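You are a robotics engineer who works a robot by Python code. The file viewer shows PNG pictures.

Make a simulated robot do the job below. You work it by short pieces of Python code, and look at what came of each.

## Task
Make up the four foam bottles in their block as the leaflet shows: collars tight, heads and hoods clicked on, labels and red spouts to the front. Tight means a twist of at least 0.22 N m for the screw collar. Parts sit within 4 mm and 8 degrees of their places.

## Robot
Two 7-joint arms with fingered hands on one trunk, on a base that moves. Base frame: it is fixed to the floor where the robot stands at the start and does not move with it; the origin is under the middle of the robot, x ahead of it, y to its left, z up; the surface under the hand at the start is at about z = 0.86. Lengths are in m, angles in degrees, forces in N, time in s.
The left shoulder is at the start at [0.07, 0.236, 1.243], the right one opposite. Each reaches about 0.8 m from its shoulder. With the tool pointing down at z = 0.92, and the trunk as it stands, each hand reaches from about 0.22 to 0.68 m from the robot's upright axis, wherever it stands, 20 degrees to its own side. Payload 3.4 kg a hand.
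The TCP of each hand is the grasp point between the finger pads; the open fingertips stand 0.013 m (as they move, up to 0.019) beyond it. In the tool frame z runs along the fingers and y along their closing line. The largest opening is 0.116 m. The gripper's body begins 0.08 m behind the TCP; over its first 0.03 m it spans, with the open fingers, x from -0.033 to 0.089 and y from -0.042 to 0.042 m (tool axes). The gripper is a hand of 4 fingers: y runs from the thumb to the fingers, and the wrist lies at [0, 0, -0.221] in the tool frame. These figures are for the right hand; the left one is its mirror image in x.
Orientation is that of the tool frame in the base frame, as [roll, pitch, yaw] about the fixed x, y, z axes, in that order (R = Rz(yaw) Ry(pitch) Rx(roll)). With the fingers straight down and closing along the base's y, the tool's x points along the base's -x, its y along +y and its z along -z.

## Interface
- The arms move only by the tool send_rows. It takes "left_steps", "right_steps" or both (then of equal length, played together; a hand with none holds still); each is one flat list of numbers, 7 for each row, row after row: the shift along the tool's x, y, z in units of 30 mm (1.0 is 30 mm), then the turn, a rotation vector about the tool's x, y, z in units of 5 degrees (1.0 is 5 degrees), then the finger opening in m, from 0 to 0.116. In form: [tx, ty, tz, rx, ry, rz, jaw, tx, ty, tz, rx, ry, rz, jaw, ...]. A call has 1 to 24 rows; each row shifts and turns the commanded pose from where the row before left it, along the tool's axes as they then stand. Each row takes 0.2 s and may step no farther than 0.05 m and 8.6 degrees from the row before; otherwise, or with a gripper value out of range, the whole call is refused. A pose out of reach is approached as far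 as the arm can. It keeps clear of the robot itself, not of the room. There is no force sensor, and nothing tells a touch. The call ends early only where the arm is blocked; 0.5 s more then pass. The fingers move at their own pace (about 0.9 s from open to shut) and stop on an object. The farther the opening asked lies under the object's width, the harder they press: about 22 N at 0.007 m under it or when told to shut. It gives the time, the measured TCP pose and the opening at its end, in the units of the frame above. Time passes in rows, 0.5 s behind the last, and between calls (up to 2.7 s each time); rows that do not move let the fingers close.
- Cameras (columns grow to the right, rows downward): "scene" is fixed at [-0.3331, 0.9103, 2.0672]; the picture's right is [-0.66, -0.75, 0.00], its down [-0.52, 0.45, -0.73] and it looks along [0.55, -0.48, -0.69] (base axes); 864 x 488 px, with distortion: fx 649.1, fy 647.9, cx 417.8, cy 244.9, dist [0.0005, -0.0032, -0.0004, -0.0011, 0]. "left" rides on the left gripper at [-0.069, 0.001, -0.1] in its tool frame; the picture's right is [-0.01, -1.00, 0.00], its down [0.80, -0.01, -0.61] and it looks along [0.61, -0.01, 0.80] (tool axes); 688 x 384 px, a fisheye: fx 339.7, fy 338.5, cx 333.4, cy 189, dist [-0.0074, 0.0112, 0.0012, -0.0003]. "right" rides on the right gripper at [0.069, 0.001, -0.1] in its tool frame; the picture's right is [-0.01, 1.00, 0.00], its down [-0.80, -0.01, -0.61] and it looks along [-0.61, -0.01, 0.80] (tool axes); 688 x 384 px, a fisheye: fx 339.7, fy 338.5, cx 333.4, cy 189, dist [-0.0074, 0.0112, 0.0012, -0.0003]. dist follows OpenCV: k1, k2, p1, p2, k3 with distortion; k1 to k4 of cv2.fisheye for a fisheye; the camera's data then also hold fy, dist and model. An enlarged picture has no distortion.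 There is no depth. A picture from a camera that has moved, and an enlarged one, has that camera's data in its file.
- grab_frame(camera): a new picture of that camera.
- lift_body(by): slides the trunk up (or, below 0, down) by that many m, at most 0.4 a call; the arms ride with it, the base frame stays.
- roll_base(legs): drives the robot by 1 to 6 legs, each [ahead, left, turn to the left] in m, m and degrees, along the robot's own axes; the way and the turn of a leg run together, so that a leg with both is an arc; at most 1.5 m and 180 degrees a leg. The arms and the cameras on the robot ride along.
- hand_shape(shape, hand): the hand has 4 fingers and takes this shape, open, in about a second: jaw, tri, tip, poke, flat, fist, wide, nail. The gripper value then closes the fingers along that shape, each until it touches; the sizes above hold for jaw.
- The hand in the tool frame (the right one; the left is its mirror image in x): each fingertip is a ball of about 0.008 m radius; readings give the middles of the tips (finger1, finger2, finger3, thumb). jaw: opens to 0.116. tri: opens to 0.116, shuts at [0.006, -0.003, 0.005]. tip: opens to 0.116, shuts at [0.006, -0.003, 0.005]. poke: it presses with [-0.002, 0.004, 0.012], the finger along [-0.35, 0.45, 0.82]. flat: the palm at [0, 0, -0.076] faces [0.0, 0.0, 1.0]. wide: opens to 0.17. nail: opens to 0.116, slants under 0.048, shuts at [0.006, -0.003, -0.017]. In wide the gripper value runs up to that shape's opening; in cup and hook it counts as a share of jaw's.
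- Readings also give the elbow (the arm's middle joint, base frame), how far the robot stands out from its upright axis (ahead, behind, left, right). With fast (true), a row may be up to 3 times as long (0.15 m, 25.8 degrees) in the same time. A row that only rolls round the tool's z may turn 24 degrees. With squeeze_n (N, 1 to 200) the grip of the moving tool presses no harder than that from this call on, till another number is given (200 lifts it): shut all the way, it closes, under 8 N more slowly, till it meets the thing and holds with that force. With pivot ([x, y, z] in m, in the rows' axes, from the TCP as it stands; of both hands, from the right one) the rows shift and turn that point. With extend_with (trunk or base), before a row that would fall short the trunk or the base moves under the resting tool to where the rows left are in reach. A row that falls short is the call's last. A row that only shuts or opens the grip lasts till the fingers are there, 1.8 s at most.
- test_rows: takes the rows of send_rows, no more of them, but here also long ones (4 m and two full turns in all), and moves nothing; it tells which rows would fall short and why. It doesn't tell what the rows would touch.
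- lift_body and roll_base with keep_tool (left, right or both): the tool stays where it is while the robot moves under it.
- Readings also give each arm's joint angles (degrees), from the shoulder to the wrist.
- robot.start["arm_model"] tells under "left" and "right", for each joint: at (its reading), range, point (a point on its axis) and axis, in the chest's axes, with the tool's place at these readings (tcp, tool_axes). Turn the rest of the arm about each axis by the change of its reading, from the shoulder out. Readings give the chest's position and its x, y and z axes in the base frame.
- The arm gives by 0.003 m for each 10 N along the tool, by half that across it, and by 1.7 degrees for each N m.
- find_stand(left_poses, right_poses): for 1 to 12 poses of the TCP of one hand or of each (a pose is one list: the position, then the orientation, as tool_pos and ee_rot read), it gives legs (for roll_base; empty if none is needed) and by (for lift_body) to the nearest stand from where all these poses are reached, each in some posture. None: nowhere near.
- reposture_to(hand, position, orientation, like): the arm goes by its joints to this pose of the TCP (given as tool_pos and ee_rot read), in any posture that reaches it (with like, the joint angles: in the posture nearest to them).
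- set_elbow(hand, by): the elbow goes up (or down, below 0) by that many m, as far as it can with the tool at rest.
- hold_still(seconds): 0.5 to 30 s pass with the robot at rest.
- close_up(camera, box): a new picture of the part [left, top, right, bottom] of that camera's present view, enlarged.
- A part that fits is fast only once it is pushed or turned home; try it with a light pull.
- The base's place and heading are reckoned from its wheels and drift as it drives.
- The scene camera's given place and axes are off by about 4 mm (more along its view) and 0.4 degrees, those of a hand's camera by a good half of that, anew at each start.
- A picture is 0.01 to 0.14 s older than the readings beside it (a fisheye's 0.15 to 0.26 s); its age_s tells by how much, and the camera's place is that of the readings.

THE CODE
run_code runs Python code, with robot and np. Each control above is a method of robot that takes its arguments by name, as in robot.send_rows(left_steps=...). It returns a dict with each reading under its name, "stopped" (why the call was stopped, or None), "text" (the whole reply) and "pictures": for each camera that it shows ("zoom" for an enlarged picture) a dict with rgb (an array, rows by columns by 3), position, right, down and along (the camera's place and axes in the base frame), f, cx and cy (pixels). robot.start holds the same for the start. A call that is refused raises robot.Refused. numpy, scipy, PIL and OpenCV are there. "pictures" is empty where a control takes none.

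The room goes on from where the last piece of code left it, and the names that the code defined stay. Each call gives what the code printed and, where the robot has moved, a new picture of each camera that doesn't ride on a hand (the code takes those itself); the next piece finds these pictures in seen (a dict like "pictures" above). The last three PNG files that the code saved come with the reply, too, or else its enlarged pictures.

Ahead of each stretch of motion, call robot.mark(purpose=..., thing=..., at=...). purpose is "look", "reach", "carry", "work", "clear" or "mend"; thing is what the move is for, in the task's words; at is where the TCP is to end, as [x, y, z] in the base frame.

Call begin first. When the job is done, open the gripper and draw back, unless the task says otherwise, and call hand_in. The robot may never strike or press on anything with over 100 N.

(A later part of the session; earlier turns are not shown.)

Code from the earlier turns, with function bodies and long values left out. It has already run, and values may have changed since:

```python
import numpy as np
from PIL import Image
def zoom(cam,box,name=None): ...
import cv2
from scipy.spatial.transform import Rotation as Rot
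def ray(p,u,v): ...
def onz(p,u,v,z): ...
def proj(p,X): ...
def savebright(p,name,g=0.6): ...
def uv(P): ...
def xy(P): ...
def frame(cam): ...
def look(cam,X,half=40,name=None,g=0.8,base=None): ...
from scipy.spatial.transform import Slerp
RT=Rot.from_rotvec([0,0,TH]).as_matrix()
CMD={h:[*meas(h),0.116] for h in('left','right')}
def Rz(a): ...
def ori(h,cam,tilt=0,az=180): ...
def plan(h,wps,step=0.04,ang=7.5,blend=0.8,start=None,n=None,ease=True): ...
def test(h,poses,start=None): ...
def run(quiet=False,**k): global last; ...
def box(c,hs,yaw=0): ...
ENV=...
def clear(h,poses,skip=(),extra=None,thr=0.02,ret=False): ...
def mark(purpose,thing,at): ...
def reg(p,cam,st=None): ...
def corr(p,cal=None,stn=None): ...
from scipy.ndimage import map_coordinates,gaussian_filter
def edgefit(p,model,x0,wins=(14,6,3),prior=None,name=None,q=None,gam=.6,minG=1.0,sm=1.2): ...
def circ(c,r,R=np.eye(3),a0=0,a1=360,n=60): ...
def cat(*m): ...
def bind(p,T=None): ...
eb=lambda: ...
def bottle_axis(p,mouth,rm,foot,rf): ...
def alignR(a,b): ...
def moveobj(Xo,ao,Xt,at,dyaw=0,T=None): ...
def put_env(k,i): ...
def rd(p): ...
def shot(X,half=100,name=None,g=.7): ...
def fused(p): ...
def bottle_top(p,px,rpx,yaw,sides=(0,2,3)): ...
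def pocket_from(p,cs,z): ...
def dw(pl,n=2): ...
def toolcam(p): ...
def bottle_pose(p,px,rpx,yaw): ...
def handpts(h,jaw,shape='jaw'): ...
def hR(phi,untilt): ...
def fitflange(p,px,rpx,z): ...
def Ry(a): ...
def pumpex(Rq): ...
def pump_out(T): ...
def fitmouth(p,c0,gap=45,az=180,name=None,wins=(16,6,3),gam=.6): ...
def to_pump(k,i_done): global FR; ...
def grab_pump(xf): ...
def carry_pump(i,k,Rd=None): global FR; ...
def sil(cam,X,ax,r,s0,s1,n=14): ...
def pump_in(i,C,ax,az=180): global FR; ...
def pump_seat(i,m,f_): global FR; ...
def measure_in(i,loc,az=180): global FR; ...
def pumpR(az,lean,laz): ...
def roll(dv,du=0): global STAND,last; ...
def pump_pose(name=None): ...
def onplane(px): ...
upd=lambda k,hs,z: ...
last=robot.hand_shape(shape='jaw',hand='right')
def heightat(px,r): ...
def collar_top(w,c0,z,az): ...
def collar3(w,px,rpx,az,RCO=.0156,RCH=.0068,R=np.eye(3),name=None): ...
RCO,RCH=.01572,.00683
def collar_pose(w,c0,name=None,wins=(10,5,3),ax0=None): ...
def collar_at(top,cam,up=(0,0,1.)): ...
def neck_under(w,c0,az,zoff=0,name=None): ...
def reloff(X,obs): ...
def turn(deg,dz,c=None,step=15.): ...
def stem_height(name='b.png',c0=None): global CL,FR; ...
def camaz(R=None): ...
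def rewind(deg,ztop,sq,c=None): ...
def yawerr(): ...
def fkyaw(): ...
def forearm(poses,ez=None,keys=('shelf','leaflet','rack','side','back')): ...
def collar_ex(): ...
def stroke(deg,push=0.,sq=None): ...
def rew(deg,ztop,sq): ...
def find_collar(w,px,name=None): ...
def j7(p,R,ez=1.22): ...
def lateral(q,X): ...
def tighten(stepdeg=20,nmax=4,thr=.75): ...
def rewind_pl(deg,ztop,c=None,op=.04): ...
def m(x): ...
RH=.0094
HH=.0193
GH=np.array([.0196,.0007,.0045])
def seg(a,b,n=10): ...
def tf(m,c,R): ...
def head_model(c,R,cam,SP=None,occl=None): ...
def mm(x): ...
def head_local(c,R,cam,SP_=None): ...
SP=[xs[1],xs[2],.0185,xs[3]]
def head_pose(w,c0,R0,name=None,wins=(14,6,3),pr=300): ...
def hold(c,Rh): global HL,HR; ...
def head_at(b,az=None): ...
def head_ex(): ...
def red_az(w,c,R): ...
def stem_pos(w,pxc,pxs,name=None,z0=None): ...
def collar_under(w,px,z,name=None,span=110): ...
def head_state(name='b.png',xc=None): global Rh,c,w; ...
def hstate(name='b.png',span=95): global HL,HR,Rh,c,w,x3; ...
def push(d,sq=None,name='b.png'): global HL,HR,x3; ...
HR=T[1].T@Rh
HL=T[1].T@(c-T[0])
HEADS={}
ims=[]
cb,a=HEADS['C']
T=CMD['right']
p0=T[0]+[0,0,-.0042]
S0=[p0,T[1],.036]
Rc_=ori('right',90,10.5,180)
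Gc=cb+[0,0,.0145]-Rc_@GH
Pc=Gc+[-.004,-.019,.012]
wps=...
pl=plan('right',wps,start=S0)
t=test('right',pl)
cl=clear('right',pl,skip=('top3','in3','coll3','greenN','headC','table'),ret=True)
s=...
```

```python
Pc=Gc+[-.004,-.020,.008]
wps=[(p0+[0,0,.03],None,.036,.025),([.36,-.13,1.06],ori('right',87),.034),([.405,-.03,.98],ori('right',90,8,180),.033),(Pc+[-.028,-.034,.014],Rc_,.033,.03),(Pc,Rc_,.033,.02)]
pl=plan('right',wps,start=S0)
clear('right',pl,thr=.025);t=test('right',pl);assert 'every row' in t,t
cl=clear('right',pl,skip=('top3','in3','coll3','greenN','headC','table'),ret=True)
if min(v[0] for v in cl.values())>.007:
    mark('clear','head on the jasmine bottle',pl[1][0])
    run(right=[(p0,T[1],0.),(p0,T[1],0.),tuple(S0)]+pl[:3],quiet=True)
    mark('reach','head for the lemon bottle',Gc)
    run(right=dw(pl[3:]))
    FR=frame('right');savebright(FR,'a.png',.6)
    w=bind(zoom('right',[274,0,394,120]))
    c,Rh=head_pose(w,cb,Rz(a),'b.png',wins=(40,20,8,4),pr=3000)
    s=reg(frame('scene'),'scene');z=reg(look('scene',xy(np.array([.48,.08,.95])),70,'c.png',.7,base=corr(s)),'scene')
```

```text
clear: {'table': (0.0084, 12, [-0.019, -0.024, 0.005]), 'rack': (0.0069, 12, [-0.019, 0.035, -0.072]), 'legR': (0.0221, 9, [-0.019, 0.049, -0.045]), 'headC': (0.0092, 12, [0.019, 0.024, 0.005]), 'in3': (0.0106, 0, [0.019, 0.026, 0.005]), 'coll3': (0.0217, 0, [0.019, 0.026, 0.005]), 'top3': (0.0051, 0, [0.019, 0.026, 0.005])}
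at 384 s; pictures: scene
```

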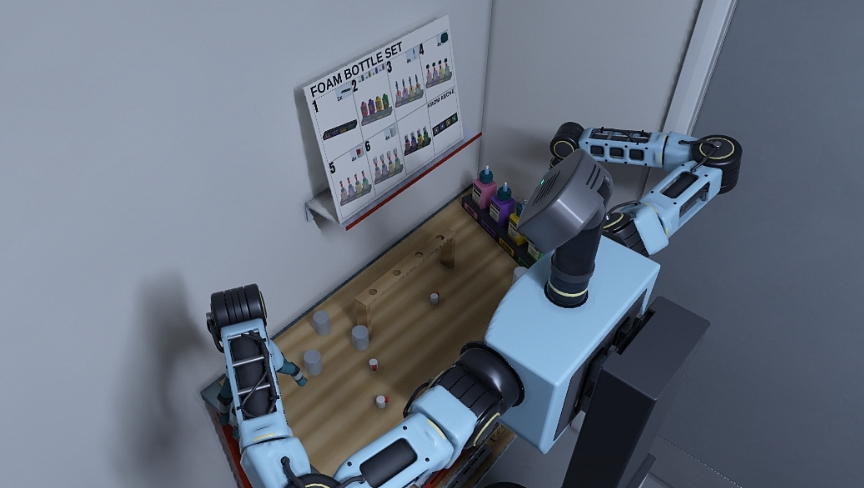

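```python
Pc=Gc+[-.008,-.021,.007]
wps=[(p0+[0,0,.03],None,.036,.025),([.36,-.13,1.06],ori('right',87),.034),([.405,-.03,.98],ori('right',90,8,180),.033),(Pc+[-.026,-.034,.014],Rc_,.033,.03),(Pc,Rc_,.033,.02)]
pl=plan('right',wps,start=S0)
clear('right',pl,thr=.025);t=test('right',pl);assert 'every row' in t,t
mark('clear','head on the jasmine bottle',pl[1][0])
run(right=[(p0,T[1],0.),(p0,T[1],0.),tuple(S0)]+pl[:3],quiet=True)
mark('reach','head for the lemon bottle',Gc)
run(right=dw(pl[3:]))
FR=frame('right');savebright(FR,'a.png',.6)
w=bind(zoom('right',[274,0,394,120]))
c,Rh=head_pose(w,cb,Rz(a),'b.png',wins=(40,20,8,4),pr=3000)
s=reg(frame('scene'),'scene');z=reg(look('scene',xy(np.array([.48,.08,.95])),70,'c.png',.7,base=corr(s)),'scene')
```

```text
clear: {'table': (0.0074, 12, [-0.019, -0.024, 0.005]), 'rack': (0.011, 12, [-0.019, 0.035, -0.072]), 'legR': (0.0232, 9, [-0.019, 0.049, -0.045]), 'headC': (0.0074, 12, [0.019, 0.024, 0.005]), 'in3': (0.0106, 0, [0.019, 0.026, 0.005]), 'coll3': (0.0217, 0, [0.019, 0.026, 0.005]), 'top3': (0.0051, 0, [0.019, 0.026, 0.005])}
right t 390.0 pos [0.4617 0.0588 0.8926] err mm [-0.1  0.6 -1.2] rot err [-0.1  -0.1  -0.21] open 0.0318 
  q [43.5, 53.7, -63.2, 118.0, 52.3, -85.2, 57.7] elbow [ 0.232 -0.183  1.122] chest z 1.2443 stopped None
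head bottom [0.4736 0.0987 0.8722] axis [-0.0194  0.0067  0.9998] spout az -80.6 (0.64, 0.77) in tool [0.0404 0.0077 0.0233]
at 390 s; pictures: scene, a.png, b.png, c.png
```

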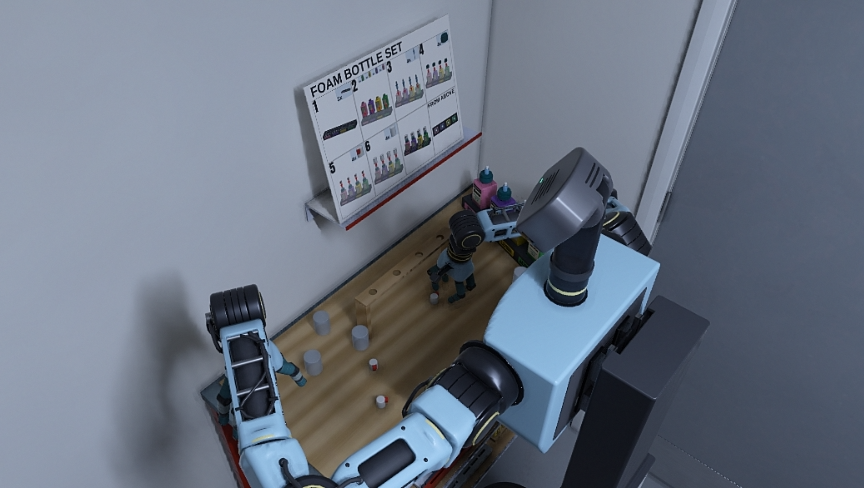

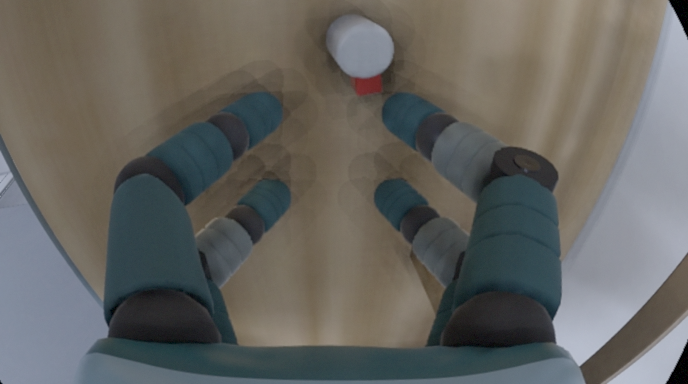

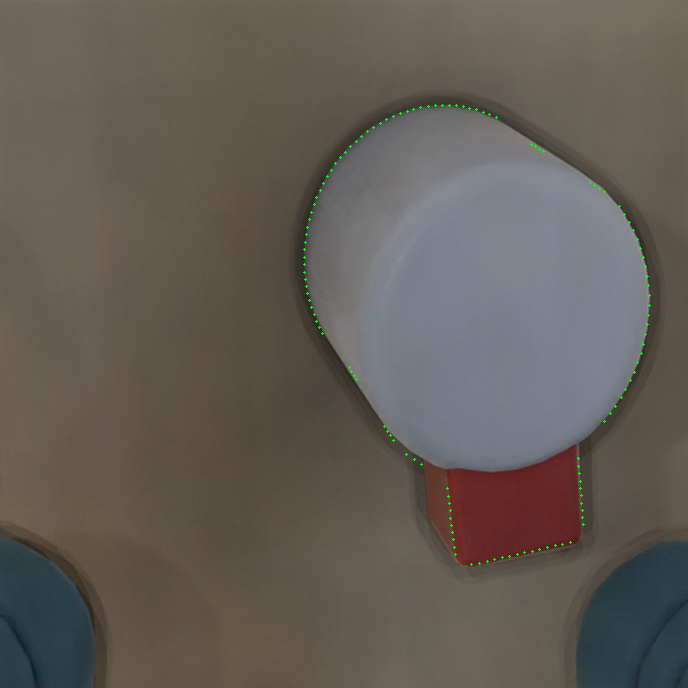

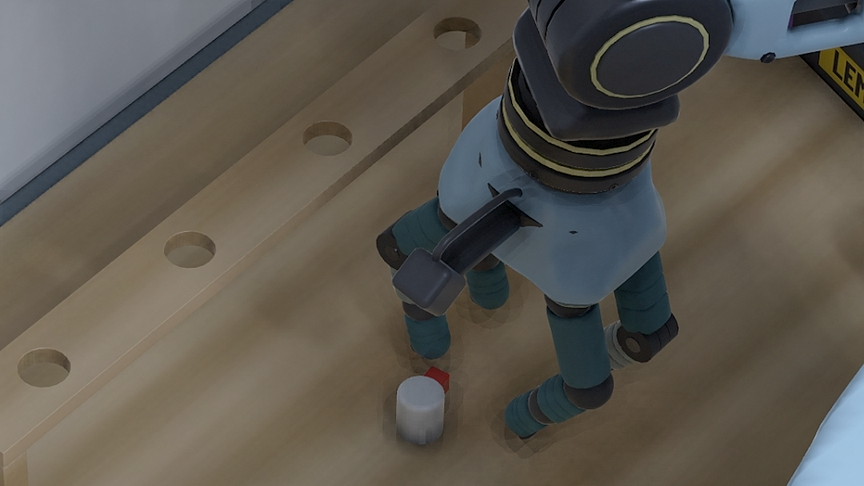

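```python
cb=np.array([.4739,.0984,.870]);Gc=cb+[0,0,.0142]-Rc_@GH
pl=plan('right',[(Gc+[-.001,-.008,.003],Rc_,.033,.016),(Gc,Rc_,.033,.012)],blend=.3)
run(right=dw(pl,1)+[(Gc,Rc_,0.)]*2,squeeze_n=14);print(last['right_fingertips'])
w=bind(zoom('right',[264,40,404,180]))
c,Rh=head_pose(w,cb,Rz(a),'b.png',wins=(30,15,6,3),pr=100)
s=reg(frame('scene'),'scene');z=reg(look('scene',xy(np.array([.48,.09,.92])),50,'c.png',.7,base=corr(s)),'scene')
```

```text
right t 392.5 pos [0.4743 0.0772 0.8884] err mm [ 1.9 -1.6 -0.1] rot err [-0.1  -0.1  -0.21] open 0.0068 
  q [44.6, 48.7, -64.1, 114.2, 50.8, -86.3, 58.1] elbow [ 0.248 -0.169  1.113] chest z 1.2443 stopped None
[[0.0191, 0.0171, 0.0049], [-0.0193, 0.0062, 0.0037], [-0.0188, -0.0058, 0.0031], [0.0191, -0.0123, 0.0052]]
head bottom [0.4759 0.102  0.8741] axis [-0.0839  0.0887  0.9925] spout az -84.4 (0.54, 0.77) in tool [0.0232 0.0009 0.0148]
at 392 s; pictures: scene, b.png, c.png
```

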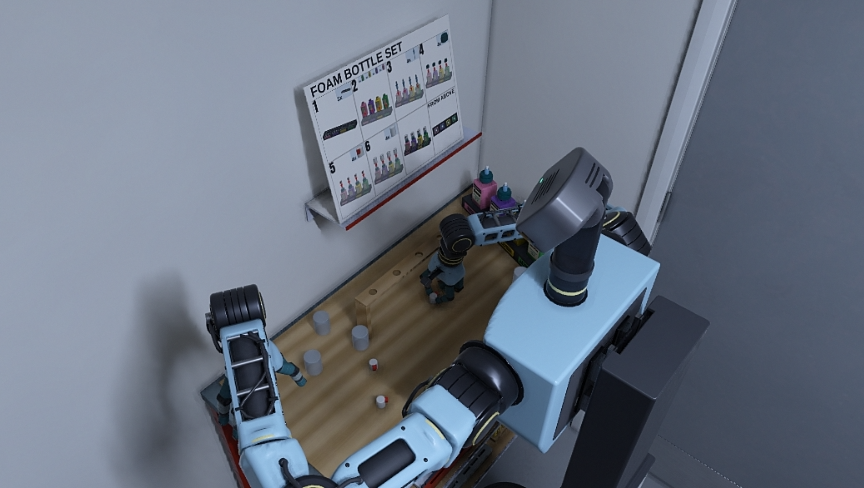

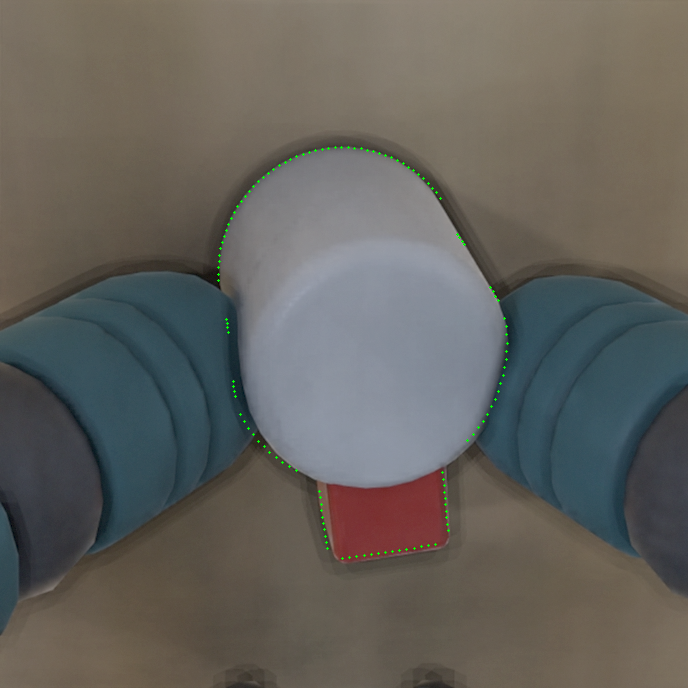

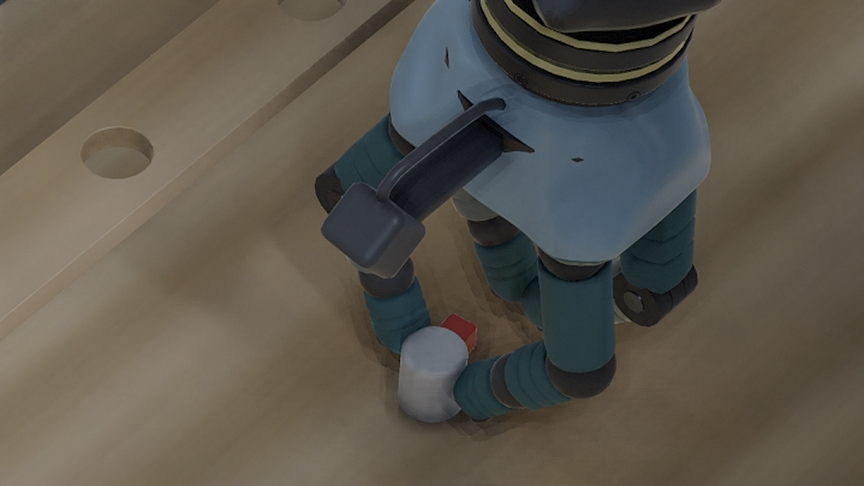

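```python
def head_pose(w,c0,R0,name=None,wins=(14,6,3),pr=100,quiet=False):
    q=corr(w);cam=uv(q['position']);im=np.asarray(w['rgb'],float);teal=(im[...,2]>1.35*im[...,0]+3)&(im[...,1]>1.25*im[...,0])
    from scipy.ndimage import binary_dilation,binary_opening
    for ws in (wins,(5,3),(3,)):
        M=head_local(np.array(c0),R0,cam);RR=lambda x:Rot.from_rotvec(np.array(x[3:6])*30).as_matrix()@R0
        # drop points that a fingertip hides
        T=CMD['right'];tips=[T[0]+T[1]@(np.array(t)+[.0006,.0007,0]) for t in last['right_fingertips']];X=tf(M,np.array(c0),R0)[0];d=X-cam;L=np.linalg.norm(d,axis=1);d/=L[:,None];keep=np.ones(len(X),bool)
        for t in tips:
            s_=d@(t-cam);keep&=~((np.linalg.norm(cam+d*s_[:,None]-t,axis=1)<.0085)&(s_<L+.004))
        M=(M[0][keep],M[1][keep])
        x,ql=edgefit(w,lambda x:tf(M,np.array(x[:3]),RR(x)),[*c0,0,0,0],wins=ws,name=name,prior=lambda x:np.array(x[3:5])*pr)
        R0=RR(x);c0=x[:3]
    T=CMD['right']
    if not quiet: print('head bottom',c0,'axis',R0[:,2],'spout az %.1f'%camaz(R0),ql,'in tool',T[1].T@(c0-T[0]),'mid',T[1].T@(c0+R0[:,2]*.012-T[0]))
    return c0,R0
w=bind(zoom('right',[264,40,404,180]))
c,Rh=head_pose(w,cb+[.001,.003,0],Rz(a),'b.png',wins=(30,15,6,3),pr=100)
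c,Rh=head_pose(w,c,Rh,'b.png',wins=(10,6,3),pr=30)
```

```text
head bottom [0.4759 0.1022 0.8746] axis [-0.0925  0.0561  0.9941] spout az -83.2 (0.7, 0.69) in tool [0.0234 0.0009 0.0143] mid [0.0241 0.002  0.0024]
head bottom [0.4759 0.1022 0.8747] axis [-0.1027  0.0665  0.9925] spout az -82.5 (0.85, 0.71) in tool [0.0234 0.0009 0.0142] mid [0.0242 0.0019 0.0023]
at 392 s; pictures: b.png
```

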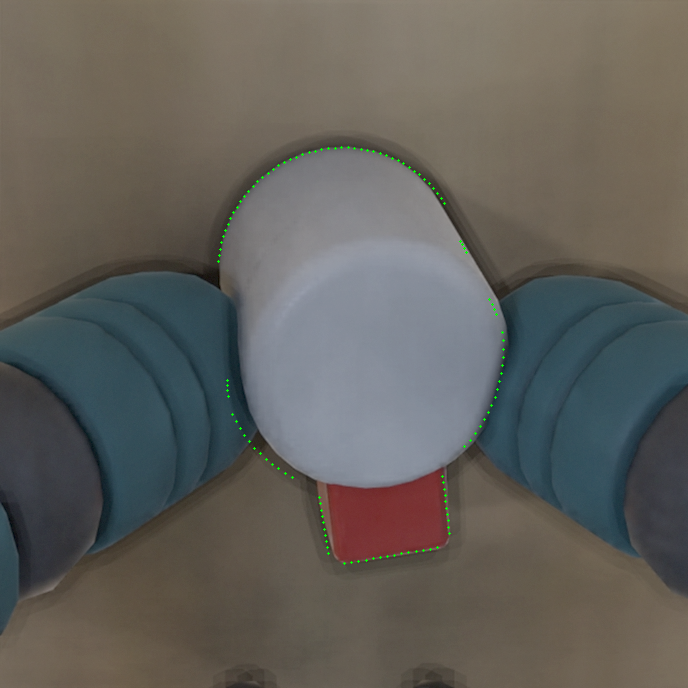

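```python
def head_init(w,pt,rpx,pb,az):
    q=corr(w);o,d=ray(q,*pt);top=uv(o+d*q['f']*RH/rpx/(d@q['along']));o,d=ray(q,*pb);o=uv(o);d=RT.T@d
    b_=d@(top-o);disc=b_**2-((top-o)@(top-o)-HH**2);bot=o+d*(b_+np.sqrt(max(disc,0)));ax=(top-bot)/np.linalg.norm(top-bot)
    return bot,alignR([0,0,1],ax)@Rz(az)
c0,R0=head_init(w,(374,365),131,(337,260),a);print(c0,R0[:,2])
c,Rh=head_pose(w,c0,R0,'b.png',wins=(6,4),pr=30)
```

```text
[0.477  0.1005 0.8673] [-0.0411 -0.0301  0.9987]
head bottom [0.4761 0.1017 0.8728] axis [-0.066   0.0573  0.9962] spout az -84.5 (0.48, 0.79) in tool [0.0229 0.0008 0.0161] mid [0.0236 0.0022 0.0042]
at 392 s; pictures: b.png
```

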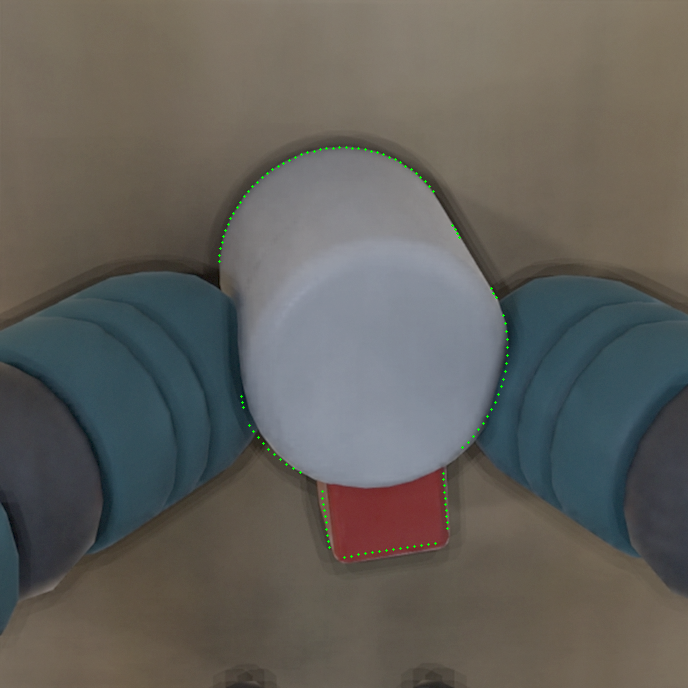

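```python
T=CMD['right'];mark('mend','head for the lemon bottle',T[0]+[0,.003,0])
p=T[0]+[0,.003,-.0003]
run(right=dw([(T[0],T[1],.03),(p,T[1],.03)],2))
w=bind(zoom('right',[264,40,404,180]))
c,Rh=head_pose(w,np.array([.476,.1015,.871]),Rz(a-4),'b.png',wins=(20,10,4),pr=3000)
```

```text
right t 394.2 pos [0.4726 0.0807 0.8872] err mm [ 0.2 -1.1 -1. ] rot err [-0.2  -0.1  -0.21] open 0.0296 
  q [44.7, 48.0, -64.3, 114.1, 50.5, -86.6, 58.5] elbow [ 0.248 -0.16   1.109] chest z 1.2443 stopped None
head bottom [0.4764 0.1026 0.873 ] axis [-0.0357  0.0459  0.9983] spout az -84.1 (0.63, 0.72) in tool [0.0208 0.0011 0.0157] mid [0.0214 0.0029 0.0038]
at 394 s; pictures: scene, b.png
```

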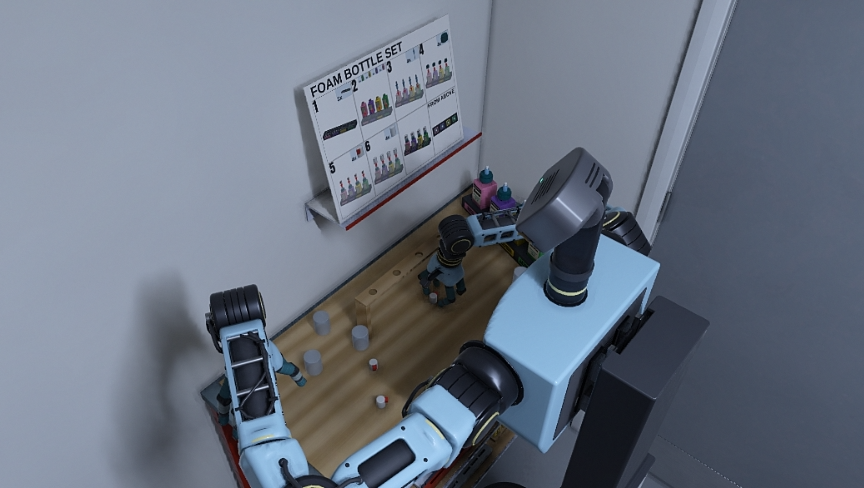

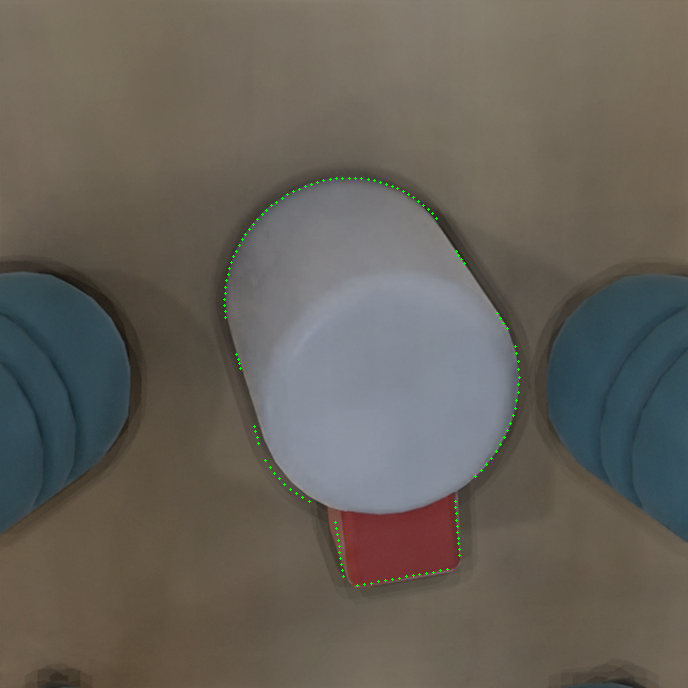

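```python
q=corr(w);cam=uv(q['position']);R0=Rz(276);c0=np.array([.4768,.1015,.871])
M=head_local(c0,R0,cam);n=len(M[0])-34;M=(M[0][:n],M[1][:n])
def scl(M,k): return tuple(m*np.array([1,1,k]) for m in M)
for wins in ((14,8,4),):
    x,ql=edgefit(w,lambda x:tf(scl(M,1+x[3]*50),np.array(x[:3]),R0),[*c0,0],wins=wins,name='a.png',gam=.8);print(x,ql,HH*(1+x[3]*50))
    x,ql=edgefit(w,lambda x:tf(M,np.array(x[:3]),R0),c0,wins=wins,name='b.png',gam=.8);print(x,ql)
T=CMD['right'];print(T[1].T@(x+[0,0,.0135]-T[0]),last['right_fingertips'])
```

```text
[0.4768 0.1016 0.8693 0.0005] (0.36, 0.84) 0.01976001049576231
[0.4767 0.1018 0.8701] (0.59, 0.85)
[0.02   0.0034 0.0053] [[0.018, 0.0243, 0.0047], [-0.0181, 0.0233, 0.0052], [-0.0191, -0.0233, 0.0041], [0.019, -0.0227, 0.0048]]
at 394 s; pictures: a.png, b.png
```

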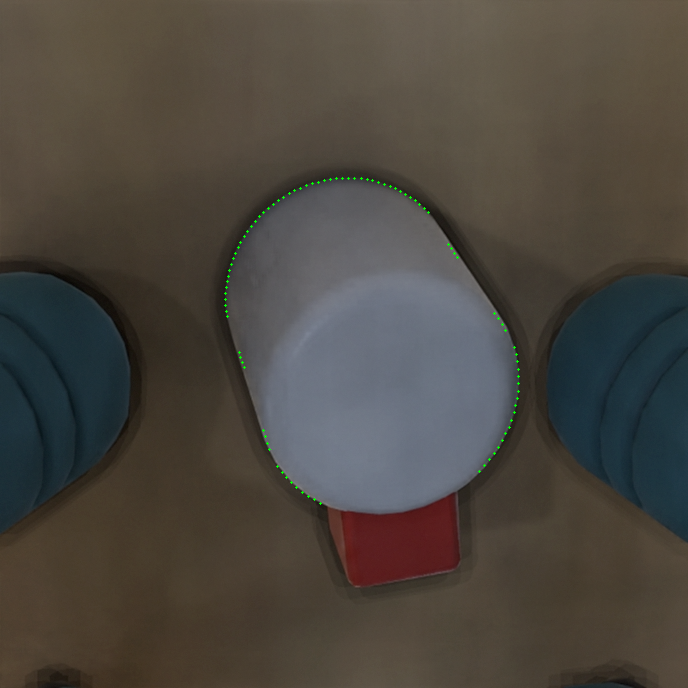

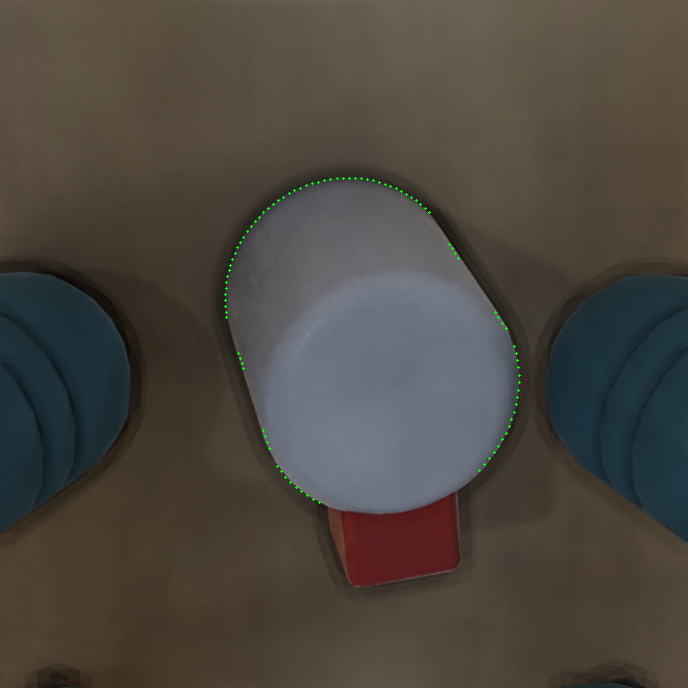

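```python
HH=.0196;cS=x.copy()
xs,ql=edgefit(w,lambda y:tf(cat(seg([SP[0],-.0033,y[1]],[SP[0],.0033,y[1]],14),seg([.0098,SP[1],y[1]],[.014,SP[1],y[1]]),seg([.0098,-SP[1],y[1]],[.014,-SP[1],y[1]])),cS,Rz(y[0]*1000)),[.276,.0175],wins=(12,5,3));print(xs,ql)
SP[2]=float(xs[1])
_hl=head_local
def head_local(c,R,cam,SP_=None):
    M=head_model(np.zeros(3),np.eye(3),R.T@(cam-c),SP_);return M[0][:-34],M[1][:-34]
red_az(w,cS,Rz(276))
T=CMD['right'];mark('reach','head for the lemon bottle',T[0])
run(right=[(T[0],T[1],0.)]*3,squeeze_n=14);print(last['right_fingertips'])
w=bind(zoom('right',[264,40,404,180]))
c,Rh=head_pose(w,cS+[-.0007,0,0],Rz(276),'b.png',wins=(12,6,3),pr=100);Rh=red_az(w,c,Rh)
```

```text
[0.2747 0.0195] (1.15, 0.65)
red iou 0.91 az -84.5
right t 395.9 pos [0.4725 0.0807 0.8872] err mm [ 0.1 -1.1 -1. ] rot err [-0.1  -0.1  -0.21] open 0.0107 
  q [44.7, 48.1, -64.3, 114.1, 50.5, -86.6, 58.5] elbow [ 0.248 -0.16   1.109] chest z 1.2443 stopped None
[[0.0182, 0.0162, 0.0044], [-0.0185, 0.006, 0.0049], [-0.019, -0.0079, 0.0051], [0.0171, -0.017, 0.0054]]
head bottom [0.4742 0.1019 0.8658] axis [ 0.1779 -0.3909  0.9031] spout az -79.7 (0.64, 0.7) in tool [ 0.0201 -0.0023  0.0223] mid [0.0154 0.0017 0.0121]
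red iou 0.55 az -89.2
at 396 s; pictures: scene, b.png
```

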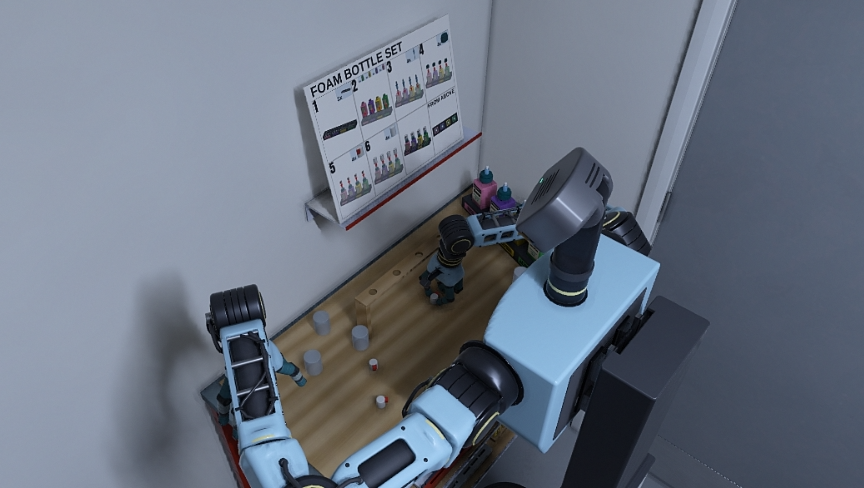

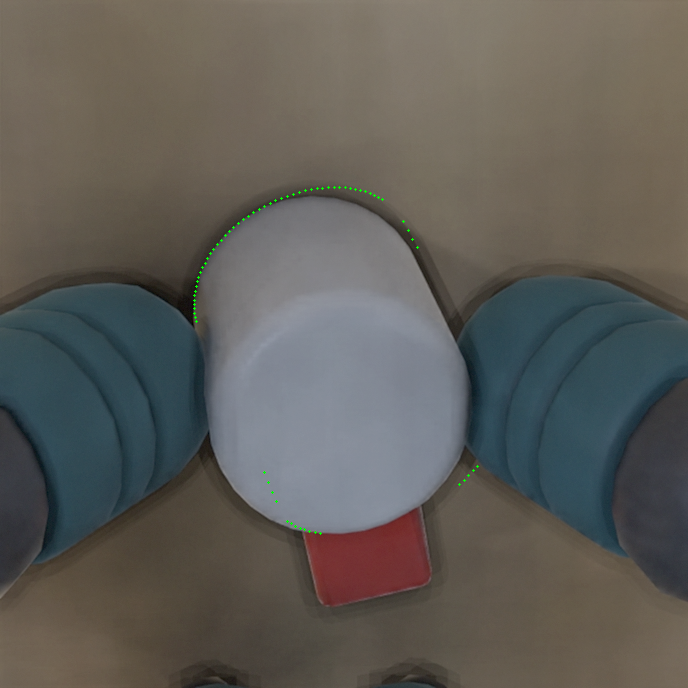

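```python
def coarse(w,M,c0,R0,rng=.005,n=21,gam=.6):
    q=corr(w);im=255*(np.asarray(w['rgb'],float)/255)**gam;im=np.stack([gaussian_filter(im[...,k],2.) for k in range(3)],-1)
    gy,gx=np.gradient(im,axis=(0,1));A,B=tf(M,np.array(c0),R0);a=proj(q,xy(A));t=proj(q,xy(B))-a;t/=np.linalg.norm(t,axis=1)[:,None];nn=np.stack([-t[:,1],t[:,0]],1);best=(-1,None)
    for du in np.linspace(-rng,rng,n):
        for dv in np.linspace(-rng,rng,n):
            a=proj(q,xy(A+[du,dv,0]));i=np.clip(a[:,1].round().astype(int),0,im.shape[0]-1);j=np.clip(a[:,0].round().astype(int),0,im.shape[1]-1)
            sc=np.sqrt(np.linalg.norm(gx[i,j]*nn[:,:1]+gy[i,j]*nn[:,1:],axis=1)).mean()
            if sc>best[0]: best=(sc,np.array(c0)+[du,dv,0])
    return best[1]
def head_pose(w,c0,R0,name=None,wins=(9,5,3),pr=100,rng=.005):
    q=corr(w);cam=uv(q['position']);T=CMD['right'];tips=[T[0]+T[1]@(np.array(t)+[.0006,.0007,0]) for t in last['right_fingertips']]
    def local(c0,R0):
        M=head_local(np.array(c0),R0,cam);X=tf(M,np.array(c0),R0)[0];d=X-cam;L=np.linalg.norm(d,axis=1);d/=L[:,None];keep=np.ones(len(X),bool)
        for t in tips:
            s_=d@(t-cam);keep&=~((np.linalg.norm(cam+d*s_[:,None]-t,axis=1)<.008)&(M[0][:,2]<.019))
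        return M[0][keep],M[1][keep]
    if rng: c0=coarse(w,local(c0,R0),c0,R0,rng,n=int(rng/.00025)//2*2+1)
    for ws in (wins,(4,3)):
        M=local(c0,R0);RR=lambda x:Rot.from_rotvec([x[3]*30,x[4]*30,0]).as_matrix()@R0
        x,ql=edgefit(w,lambda x:tf(M,np.array(x[:3]),RR(x)),[*c0,0,0],wins=ws,name=name,prior=lambda x:np.array(x[3:5])*pr,gam=.8)
        R0=RR(x);c0=x[:3]
    print('head bottom',c0,'axis',R0[:,2],ql,'in tool',T[1].T@(c0-T[0]),'mid',T[1].T@(c0+R0[:,2]*.012-T[0]))
    return c0,R0
w=bind(zoom('right',[264,40,404,180]))
c,Rh=head_pose(w,cS+[-.002,0,0],Rz(280),'b.png',wins=(14,7,3));Rh=red_az(w,c,Rh)
```

```text
head bottom [0.4742 0.1003 0.8695] axis [-0.0575  0.009   0.9983] (0.26, 0.86) in tool [ 0.0185 -0.0016  0.0187] mid [ 0.0187 -0.0001  0.0068]
red iou 0.9 az -79.5
at 396 s; pictures: b.png
```

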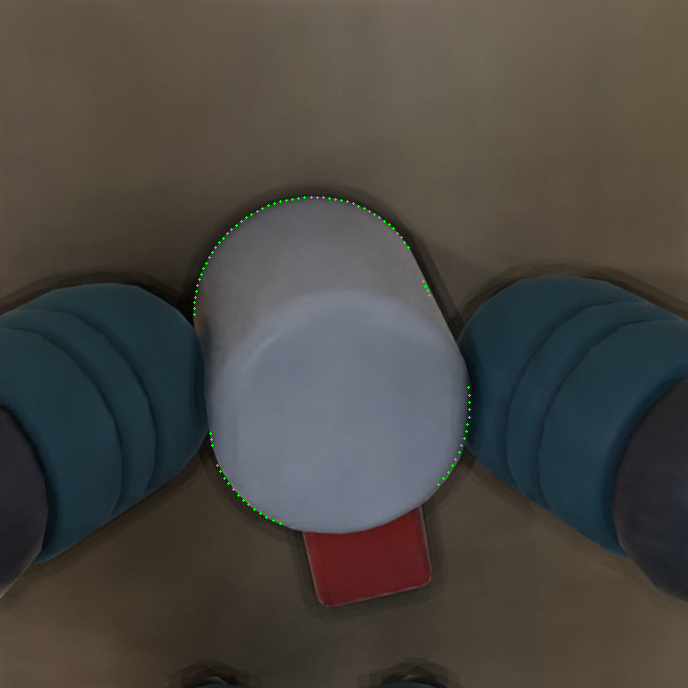

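```python
hold(c,Rh);ENV.pop('headC',None)
T=CMD['right'];E=head_at([.430,-.2015,1.054]);print(camaz(E[1]),E[1][:,2])
sl=Slerp([0,1],Rot.from_matrix([T[1],E[1]]))
def mid(t): return Rz(151*t)@Slerp([0,1],Rot.from_matrix([T[1],Rz(-151)@E[1]]))(t).as_matrix()
wps=[(T[0]+[-.016,-.004,.010],None,0.,.015),(T[0]+[-.05,-.02,.045],mid(.03),0.,.03),([.405,-.03,1.02],mid(.4),0.),([.42,-.13,1.07],mid(.85),0.),(E[0],E[1],0.,.03)]
pl=plan('right',wps,ang=12)
clear('right',pl,extra=head_ex(),thr=.022);t=test('right',pl);assert 'every row' in t,t
cl=clear('right',pl,extra=head_ex(),skip=('table',),ret=True)
if min(v[0] for v in cl.values())>.006:
    mark('carry','head for the lemon bottle',E[0])
    run(right=dw(pl),fast=True);print(last['right_fingertips'])
    w=bind(zoom('right',[249,0,419,170]));T=CMD['right']
    c,Rh=head_pose(w,T[0]+T[1]@HL,T[1]@HR,'b.png',rng=.002);Rh=red_az(w,c,Rh)
    s=reg(frame('scene'),'scene');z=reg(look('scene',xy(np.array([.43,-.2,1.04])),40,'c.png',.7,base=corr(s)),'scene')
```

```text
-119.31839767007463 [-0.1137  0.0536 -0.9921]
clear: {'table': (0.0027, 0, [0.019, -0.0, 0.01]), 'rack': (0.0088, 0, [-0.019, 0.034, -0.072])}
right t 401.2 pos [ 0.4384 -0.1862  1.0716] err mm [-1.4 -0.6 -1. ] rot err [-0.2   0.22 -0.19] open 0.0117 
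  q [59.3, 79.4, -47.0, 96.4, 90.7, -108.8, -135.1] elbow [ 0.168 -0.244  1.225] chest z 1.2432 stopped None
[[0.0192, 0.0139, 0.0038], [-0.0188, 0.0033, 0.0041], [-0.0189, -0.0078, 0.0042], [0.0191, -0.0152, 0.0036]]
head bottom [ 0.4295 -0.201   1.052 ] axis [0.0933 0.0687 0.9933] (0.25, 0.88) in tool [ 0.0183 -0.0011  0.0208] mid [ 0.0172 -0.0002  0.0089]
red iou 0.8 az 70.3
at 401 s; pictures: scene, b.png, c.png
```

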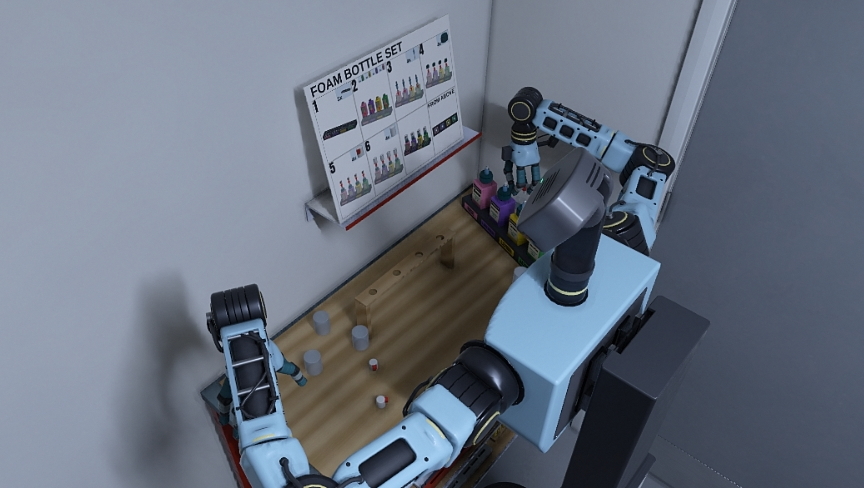

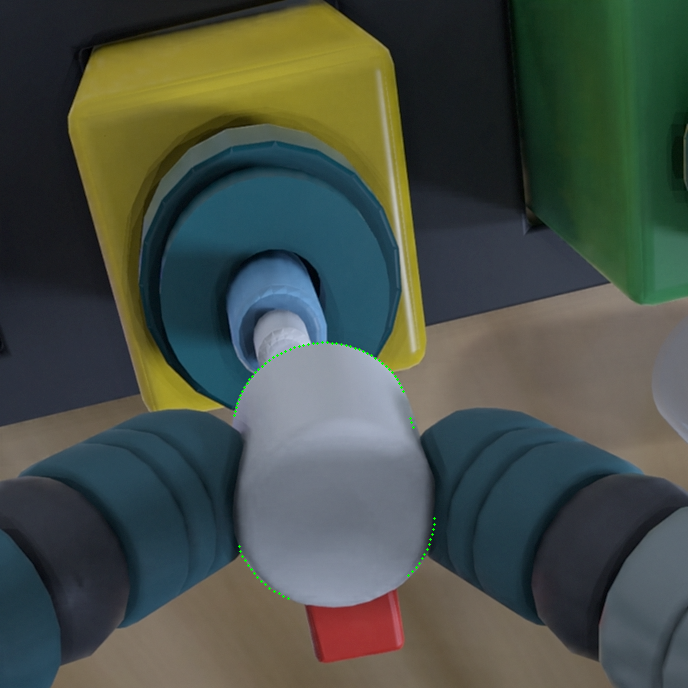

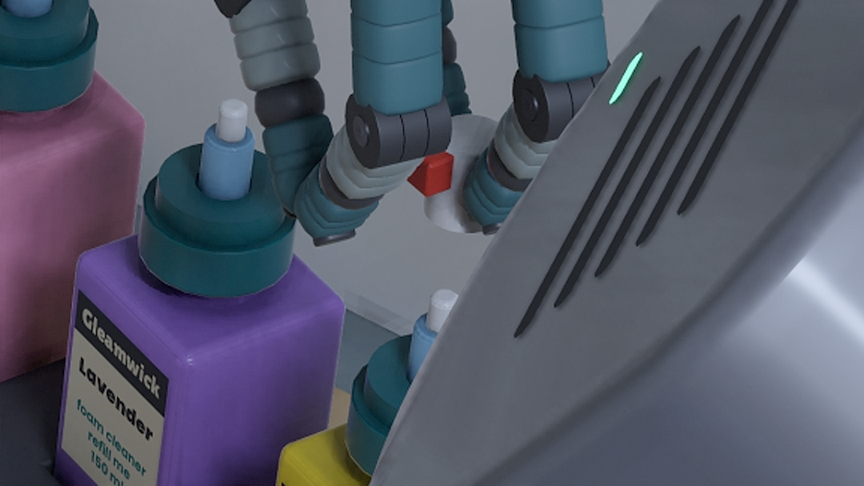

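```python
def pump_fit(w,xc,name=None,rng=.0015):
    q=corr(w);cam=uv(q['position']);az=np.degrees(np.arctan2(*(cam-xc)[1::-1]));up=np.array([0,0,1.])
    M=cat(sil(cam-xc,np.zeros(3),up,.0062,.003,.011,10),circ([0,0,.0135],.0035,a0=az-70,a1=az+70,n=16),sil(cam-xc,np.zeros(3),up,.0034,.015,.021,6))
    c0=coarse(w,M,xc,np.eye(3),rng,n=13)
    x,ql=edgefit(w,lambda x:tf(M,np.array([x[0],x[1],xc[2]]),np.eye(3)),c0[:2],wins=(4,3),name=name,gam=.8);print('pump',x,ql,'off collar',((x-xc[:2])*1000).round(1));return x
q=corr(w);cam=uv(q['position']);c0=uv(onz(q,272,293,1.0055));az=np.degrees(np.arctan2(*(cam-c0)[1::-1]))
x3,ql=edgefit(w,lambda x:cat(circ(x,RCO,a0=az+45,a1=az+130,n=30),circ(x,RCO,a0=az-130,a1=az-45,n=30),circ(x,RCH,a0=az-85,a1=az+85,n=50)),c0,wins=(7,4,3),gam=.5,name='a.png');print('collar',c0,x3,ql)
pp=pump_fit(w,x3,'b.png')
qs=corr(z);im=(255*(np.asarray(z['rgb'])/255)**.7).astype('uint8').copy()
off=np.array([*(uv(onz(qs,443,297,1.0268))[:2]-pp),1.0268-(x3[2]+.0229)]);print('scene minus hand frame',off)
for A in (circ(c+off,RH,Rh)[0],circ(c+off+Rh[:,2]*HH,RH,Rh)[0]):
    for u_,v_ in proj(qs,xy(A)): cv2.circle(im,(int(u_),int(v_)),1,(0,255,0),-1)
Image.fromarray(im[60:360,300:600]).resize((900,900)).save('c.png')
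```

```text
collar [ 0.4305 -0.2026  1.0055] [ 0.4306 -0.2017  1.0067] (0.27, 0.74)
pump [ 0.4314 -0.2014] (0.37, 0.9) off collar [0.8 0.3]
scene minus hand frame [-0.0037 -0.0011 -0.0028]
at 401 s; pictures: a.png, b.png, c.png
```

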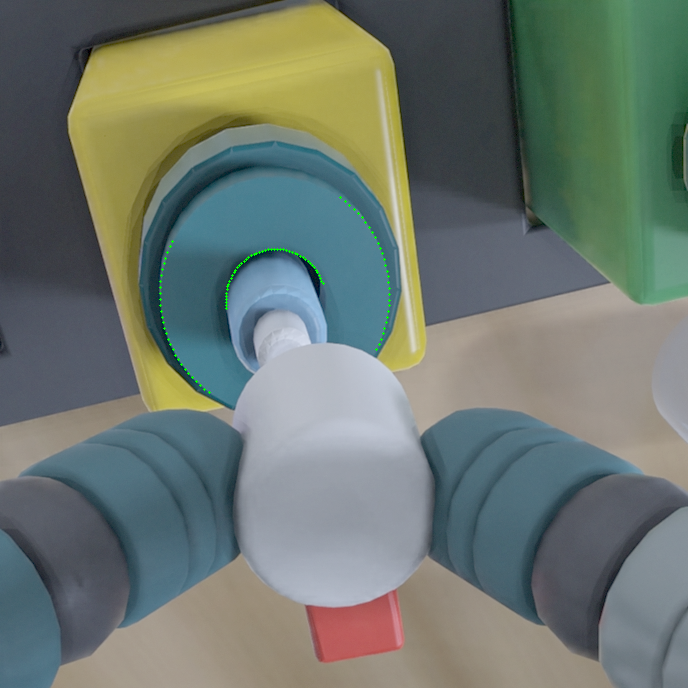

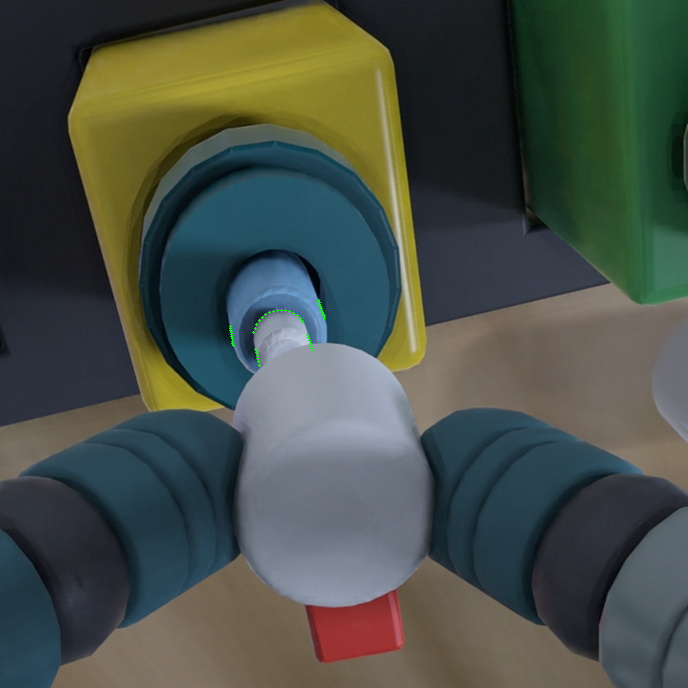

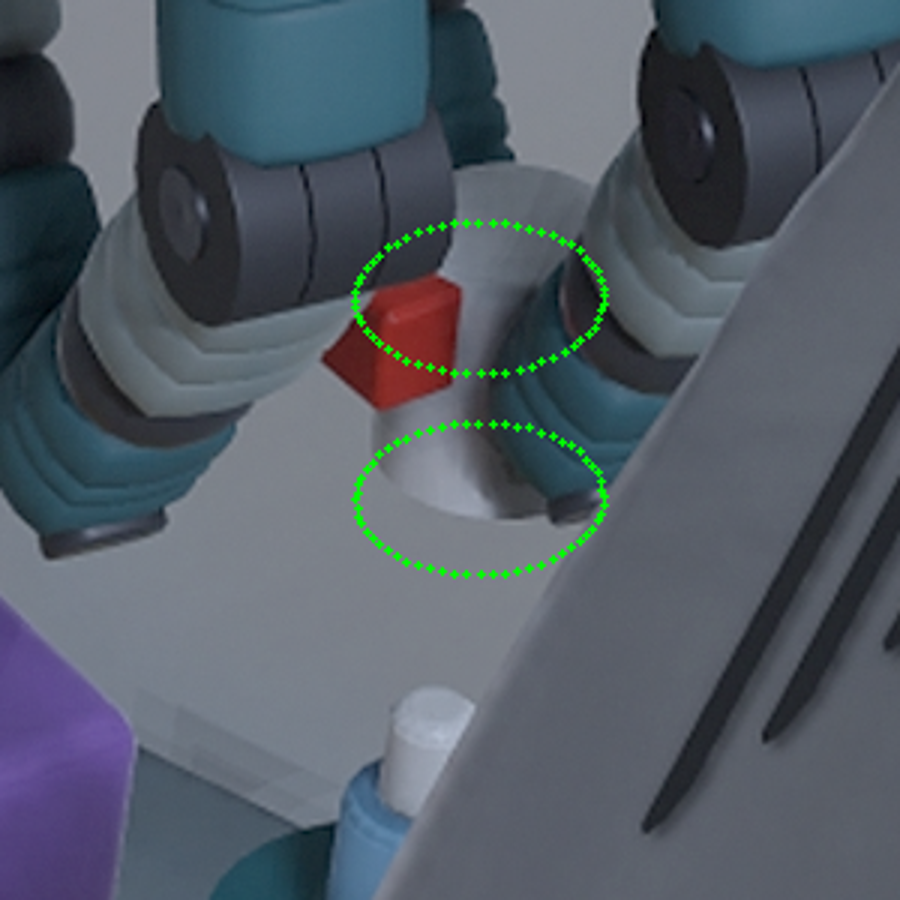

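```python
cam=uv(corr(w)['position']);dr=(cam-c)/np.linalg.norm(cam-c);c1=c+dr*.003
ds=(cam-x3)/np.linalg.norm(cam-x3);x3=x3-ds*.0012;pp=pp-ds[:2]*.0012
ax=Rh[:,2]*.85+np.array([0,0,.15]);Rh1=alignR([0,0,1],ax)@Rz(camaz(Rh));hold(c1,Rh1);print(c1,pp,HL)
E=head_at([*pp,x3[2]+.0236+.005]);print(E[1][:,2])
pl=plan('right',[(E[0],E[1],0.)],step=.01,ang=3)
clear('right',pl,thr=.02)
run(right=dw(pl));print(last['right_fingertips'])
w=bind(zoom('right',[249,0,419,170]));T=CMD['right']
c,Rh=head_pose(w,T[0]+T[1]@HL,T[1]@HR,'b.png',rng=.002);Rh=red_az(w,c,Rh)
s=reg(frame('scene'),'scene');z=reg(look('scene',xy(np.array([.43,-.2,1.03])),20,'c.png',.6,base=corr(s)),'scene')
```

```text
[ 0.4292 -0.2021  1.0547] [ 0.4315 -0.2011] [ 0.0195 -0.0011  0.018 ]
[-0.0365  0.1112 -0.9931]
clear: {'in2': (0.0101, 1, [0.019, -0.008, 0.005])}
right t 402.7 pos [ 0.4401 -0.1868  1.0541] err mm [-0.3 -1.3  0.4] rot err [-0.15  0.01 -0.29] open 0.0117 
  q [54.9, 84.8, -47.6, 98.9, 94.8, -98.4, -138.3] elbow [ 0.147 -0.246  1.233] chest z 1.2432 stopped None
[[0.0192, 0.0139, 0.0038], [-0.0188, 0.0033, 0.0041], [-0.0189, -0.0078, 0.0042], [0.0191, -0.0152, 0.0036]]
head bottom [ 0.4317 -0.2004  1.0333] axis [-0.0098 -0.0313  0.9995] (0.24, 0.88) in tool [ 0.0188 -0.0011  0.019 ] mid [ 0.0182 -0.0001  0.007 ]
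red iou 0.89 az 70.7
at 403 s; pictures: scene, b.png, c.png
```

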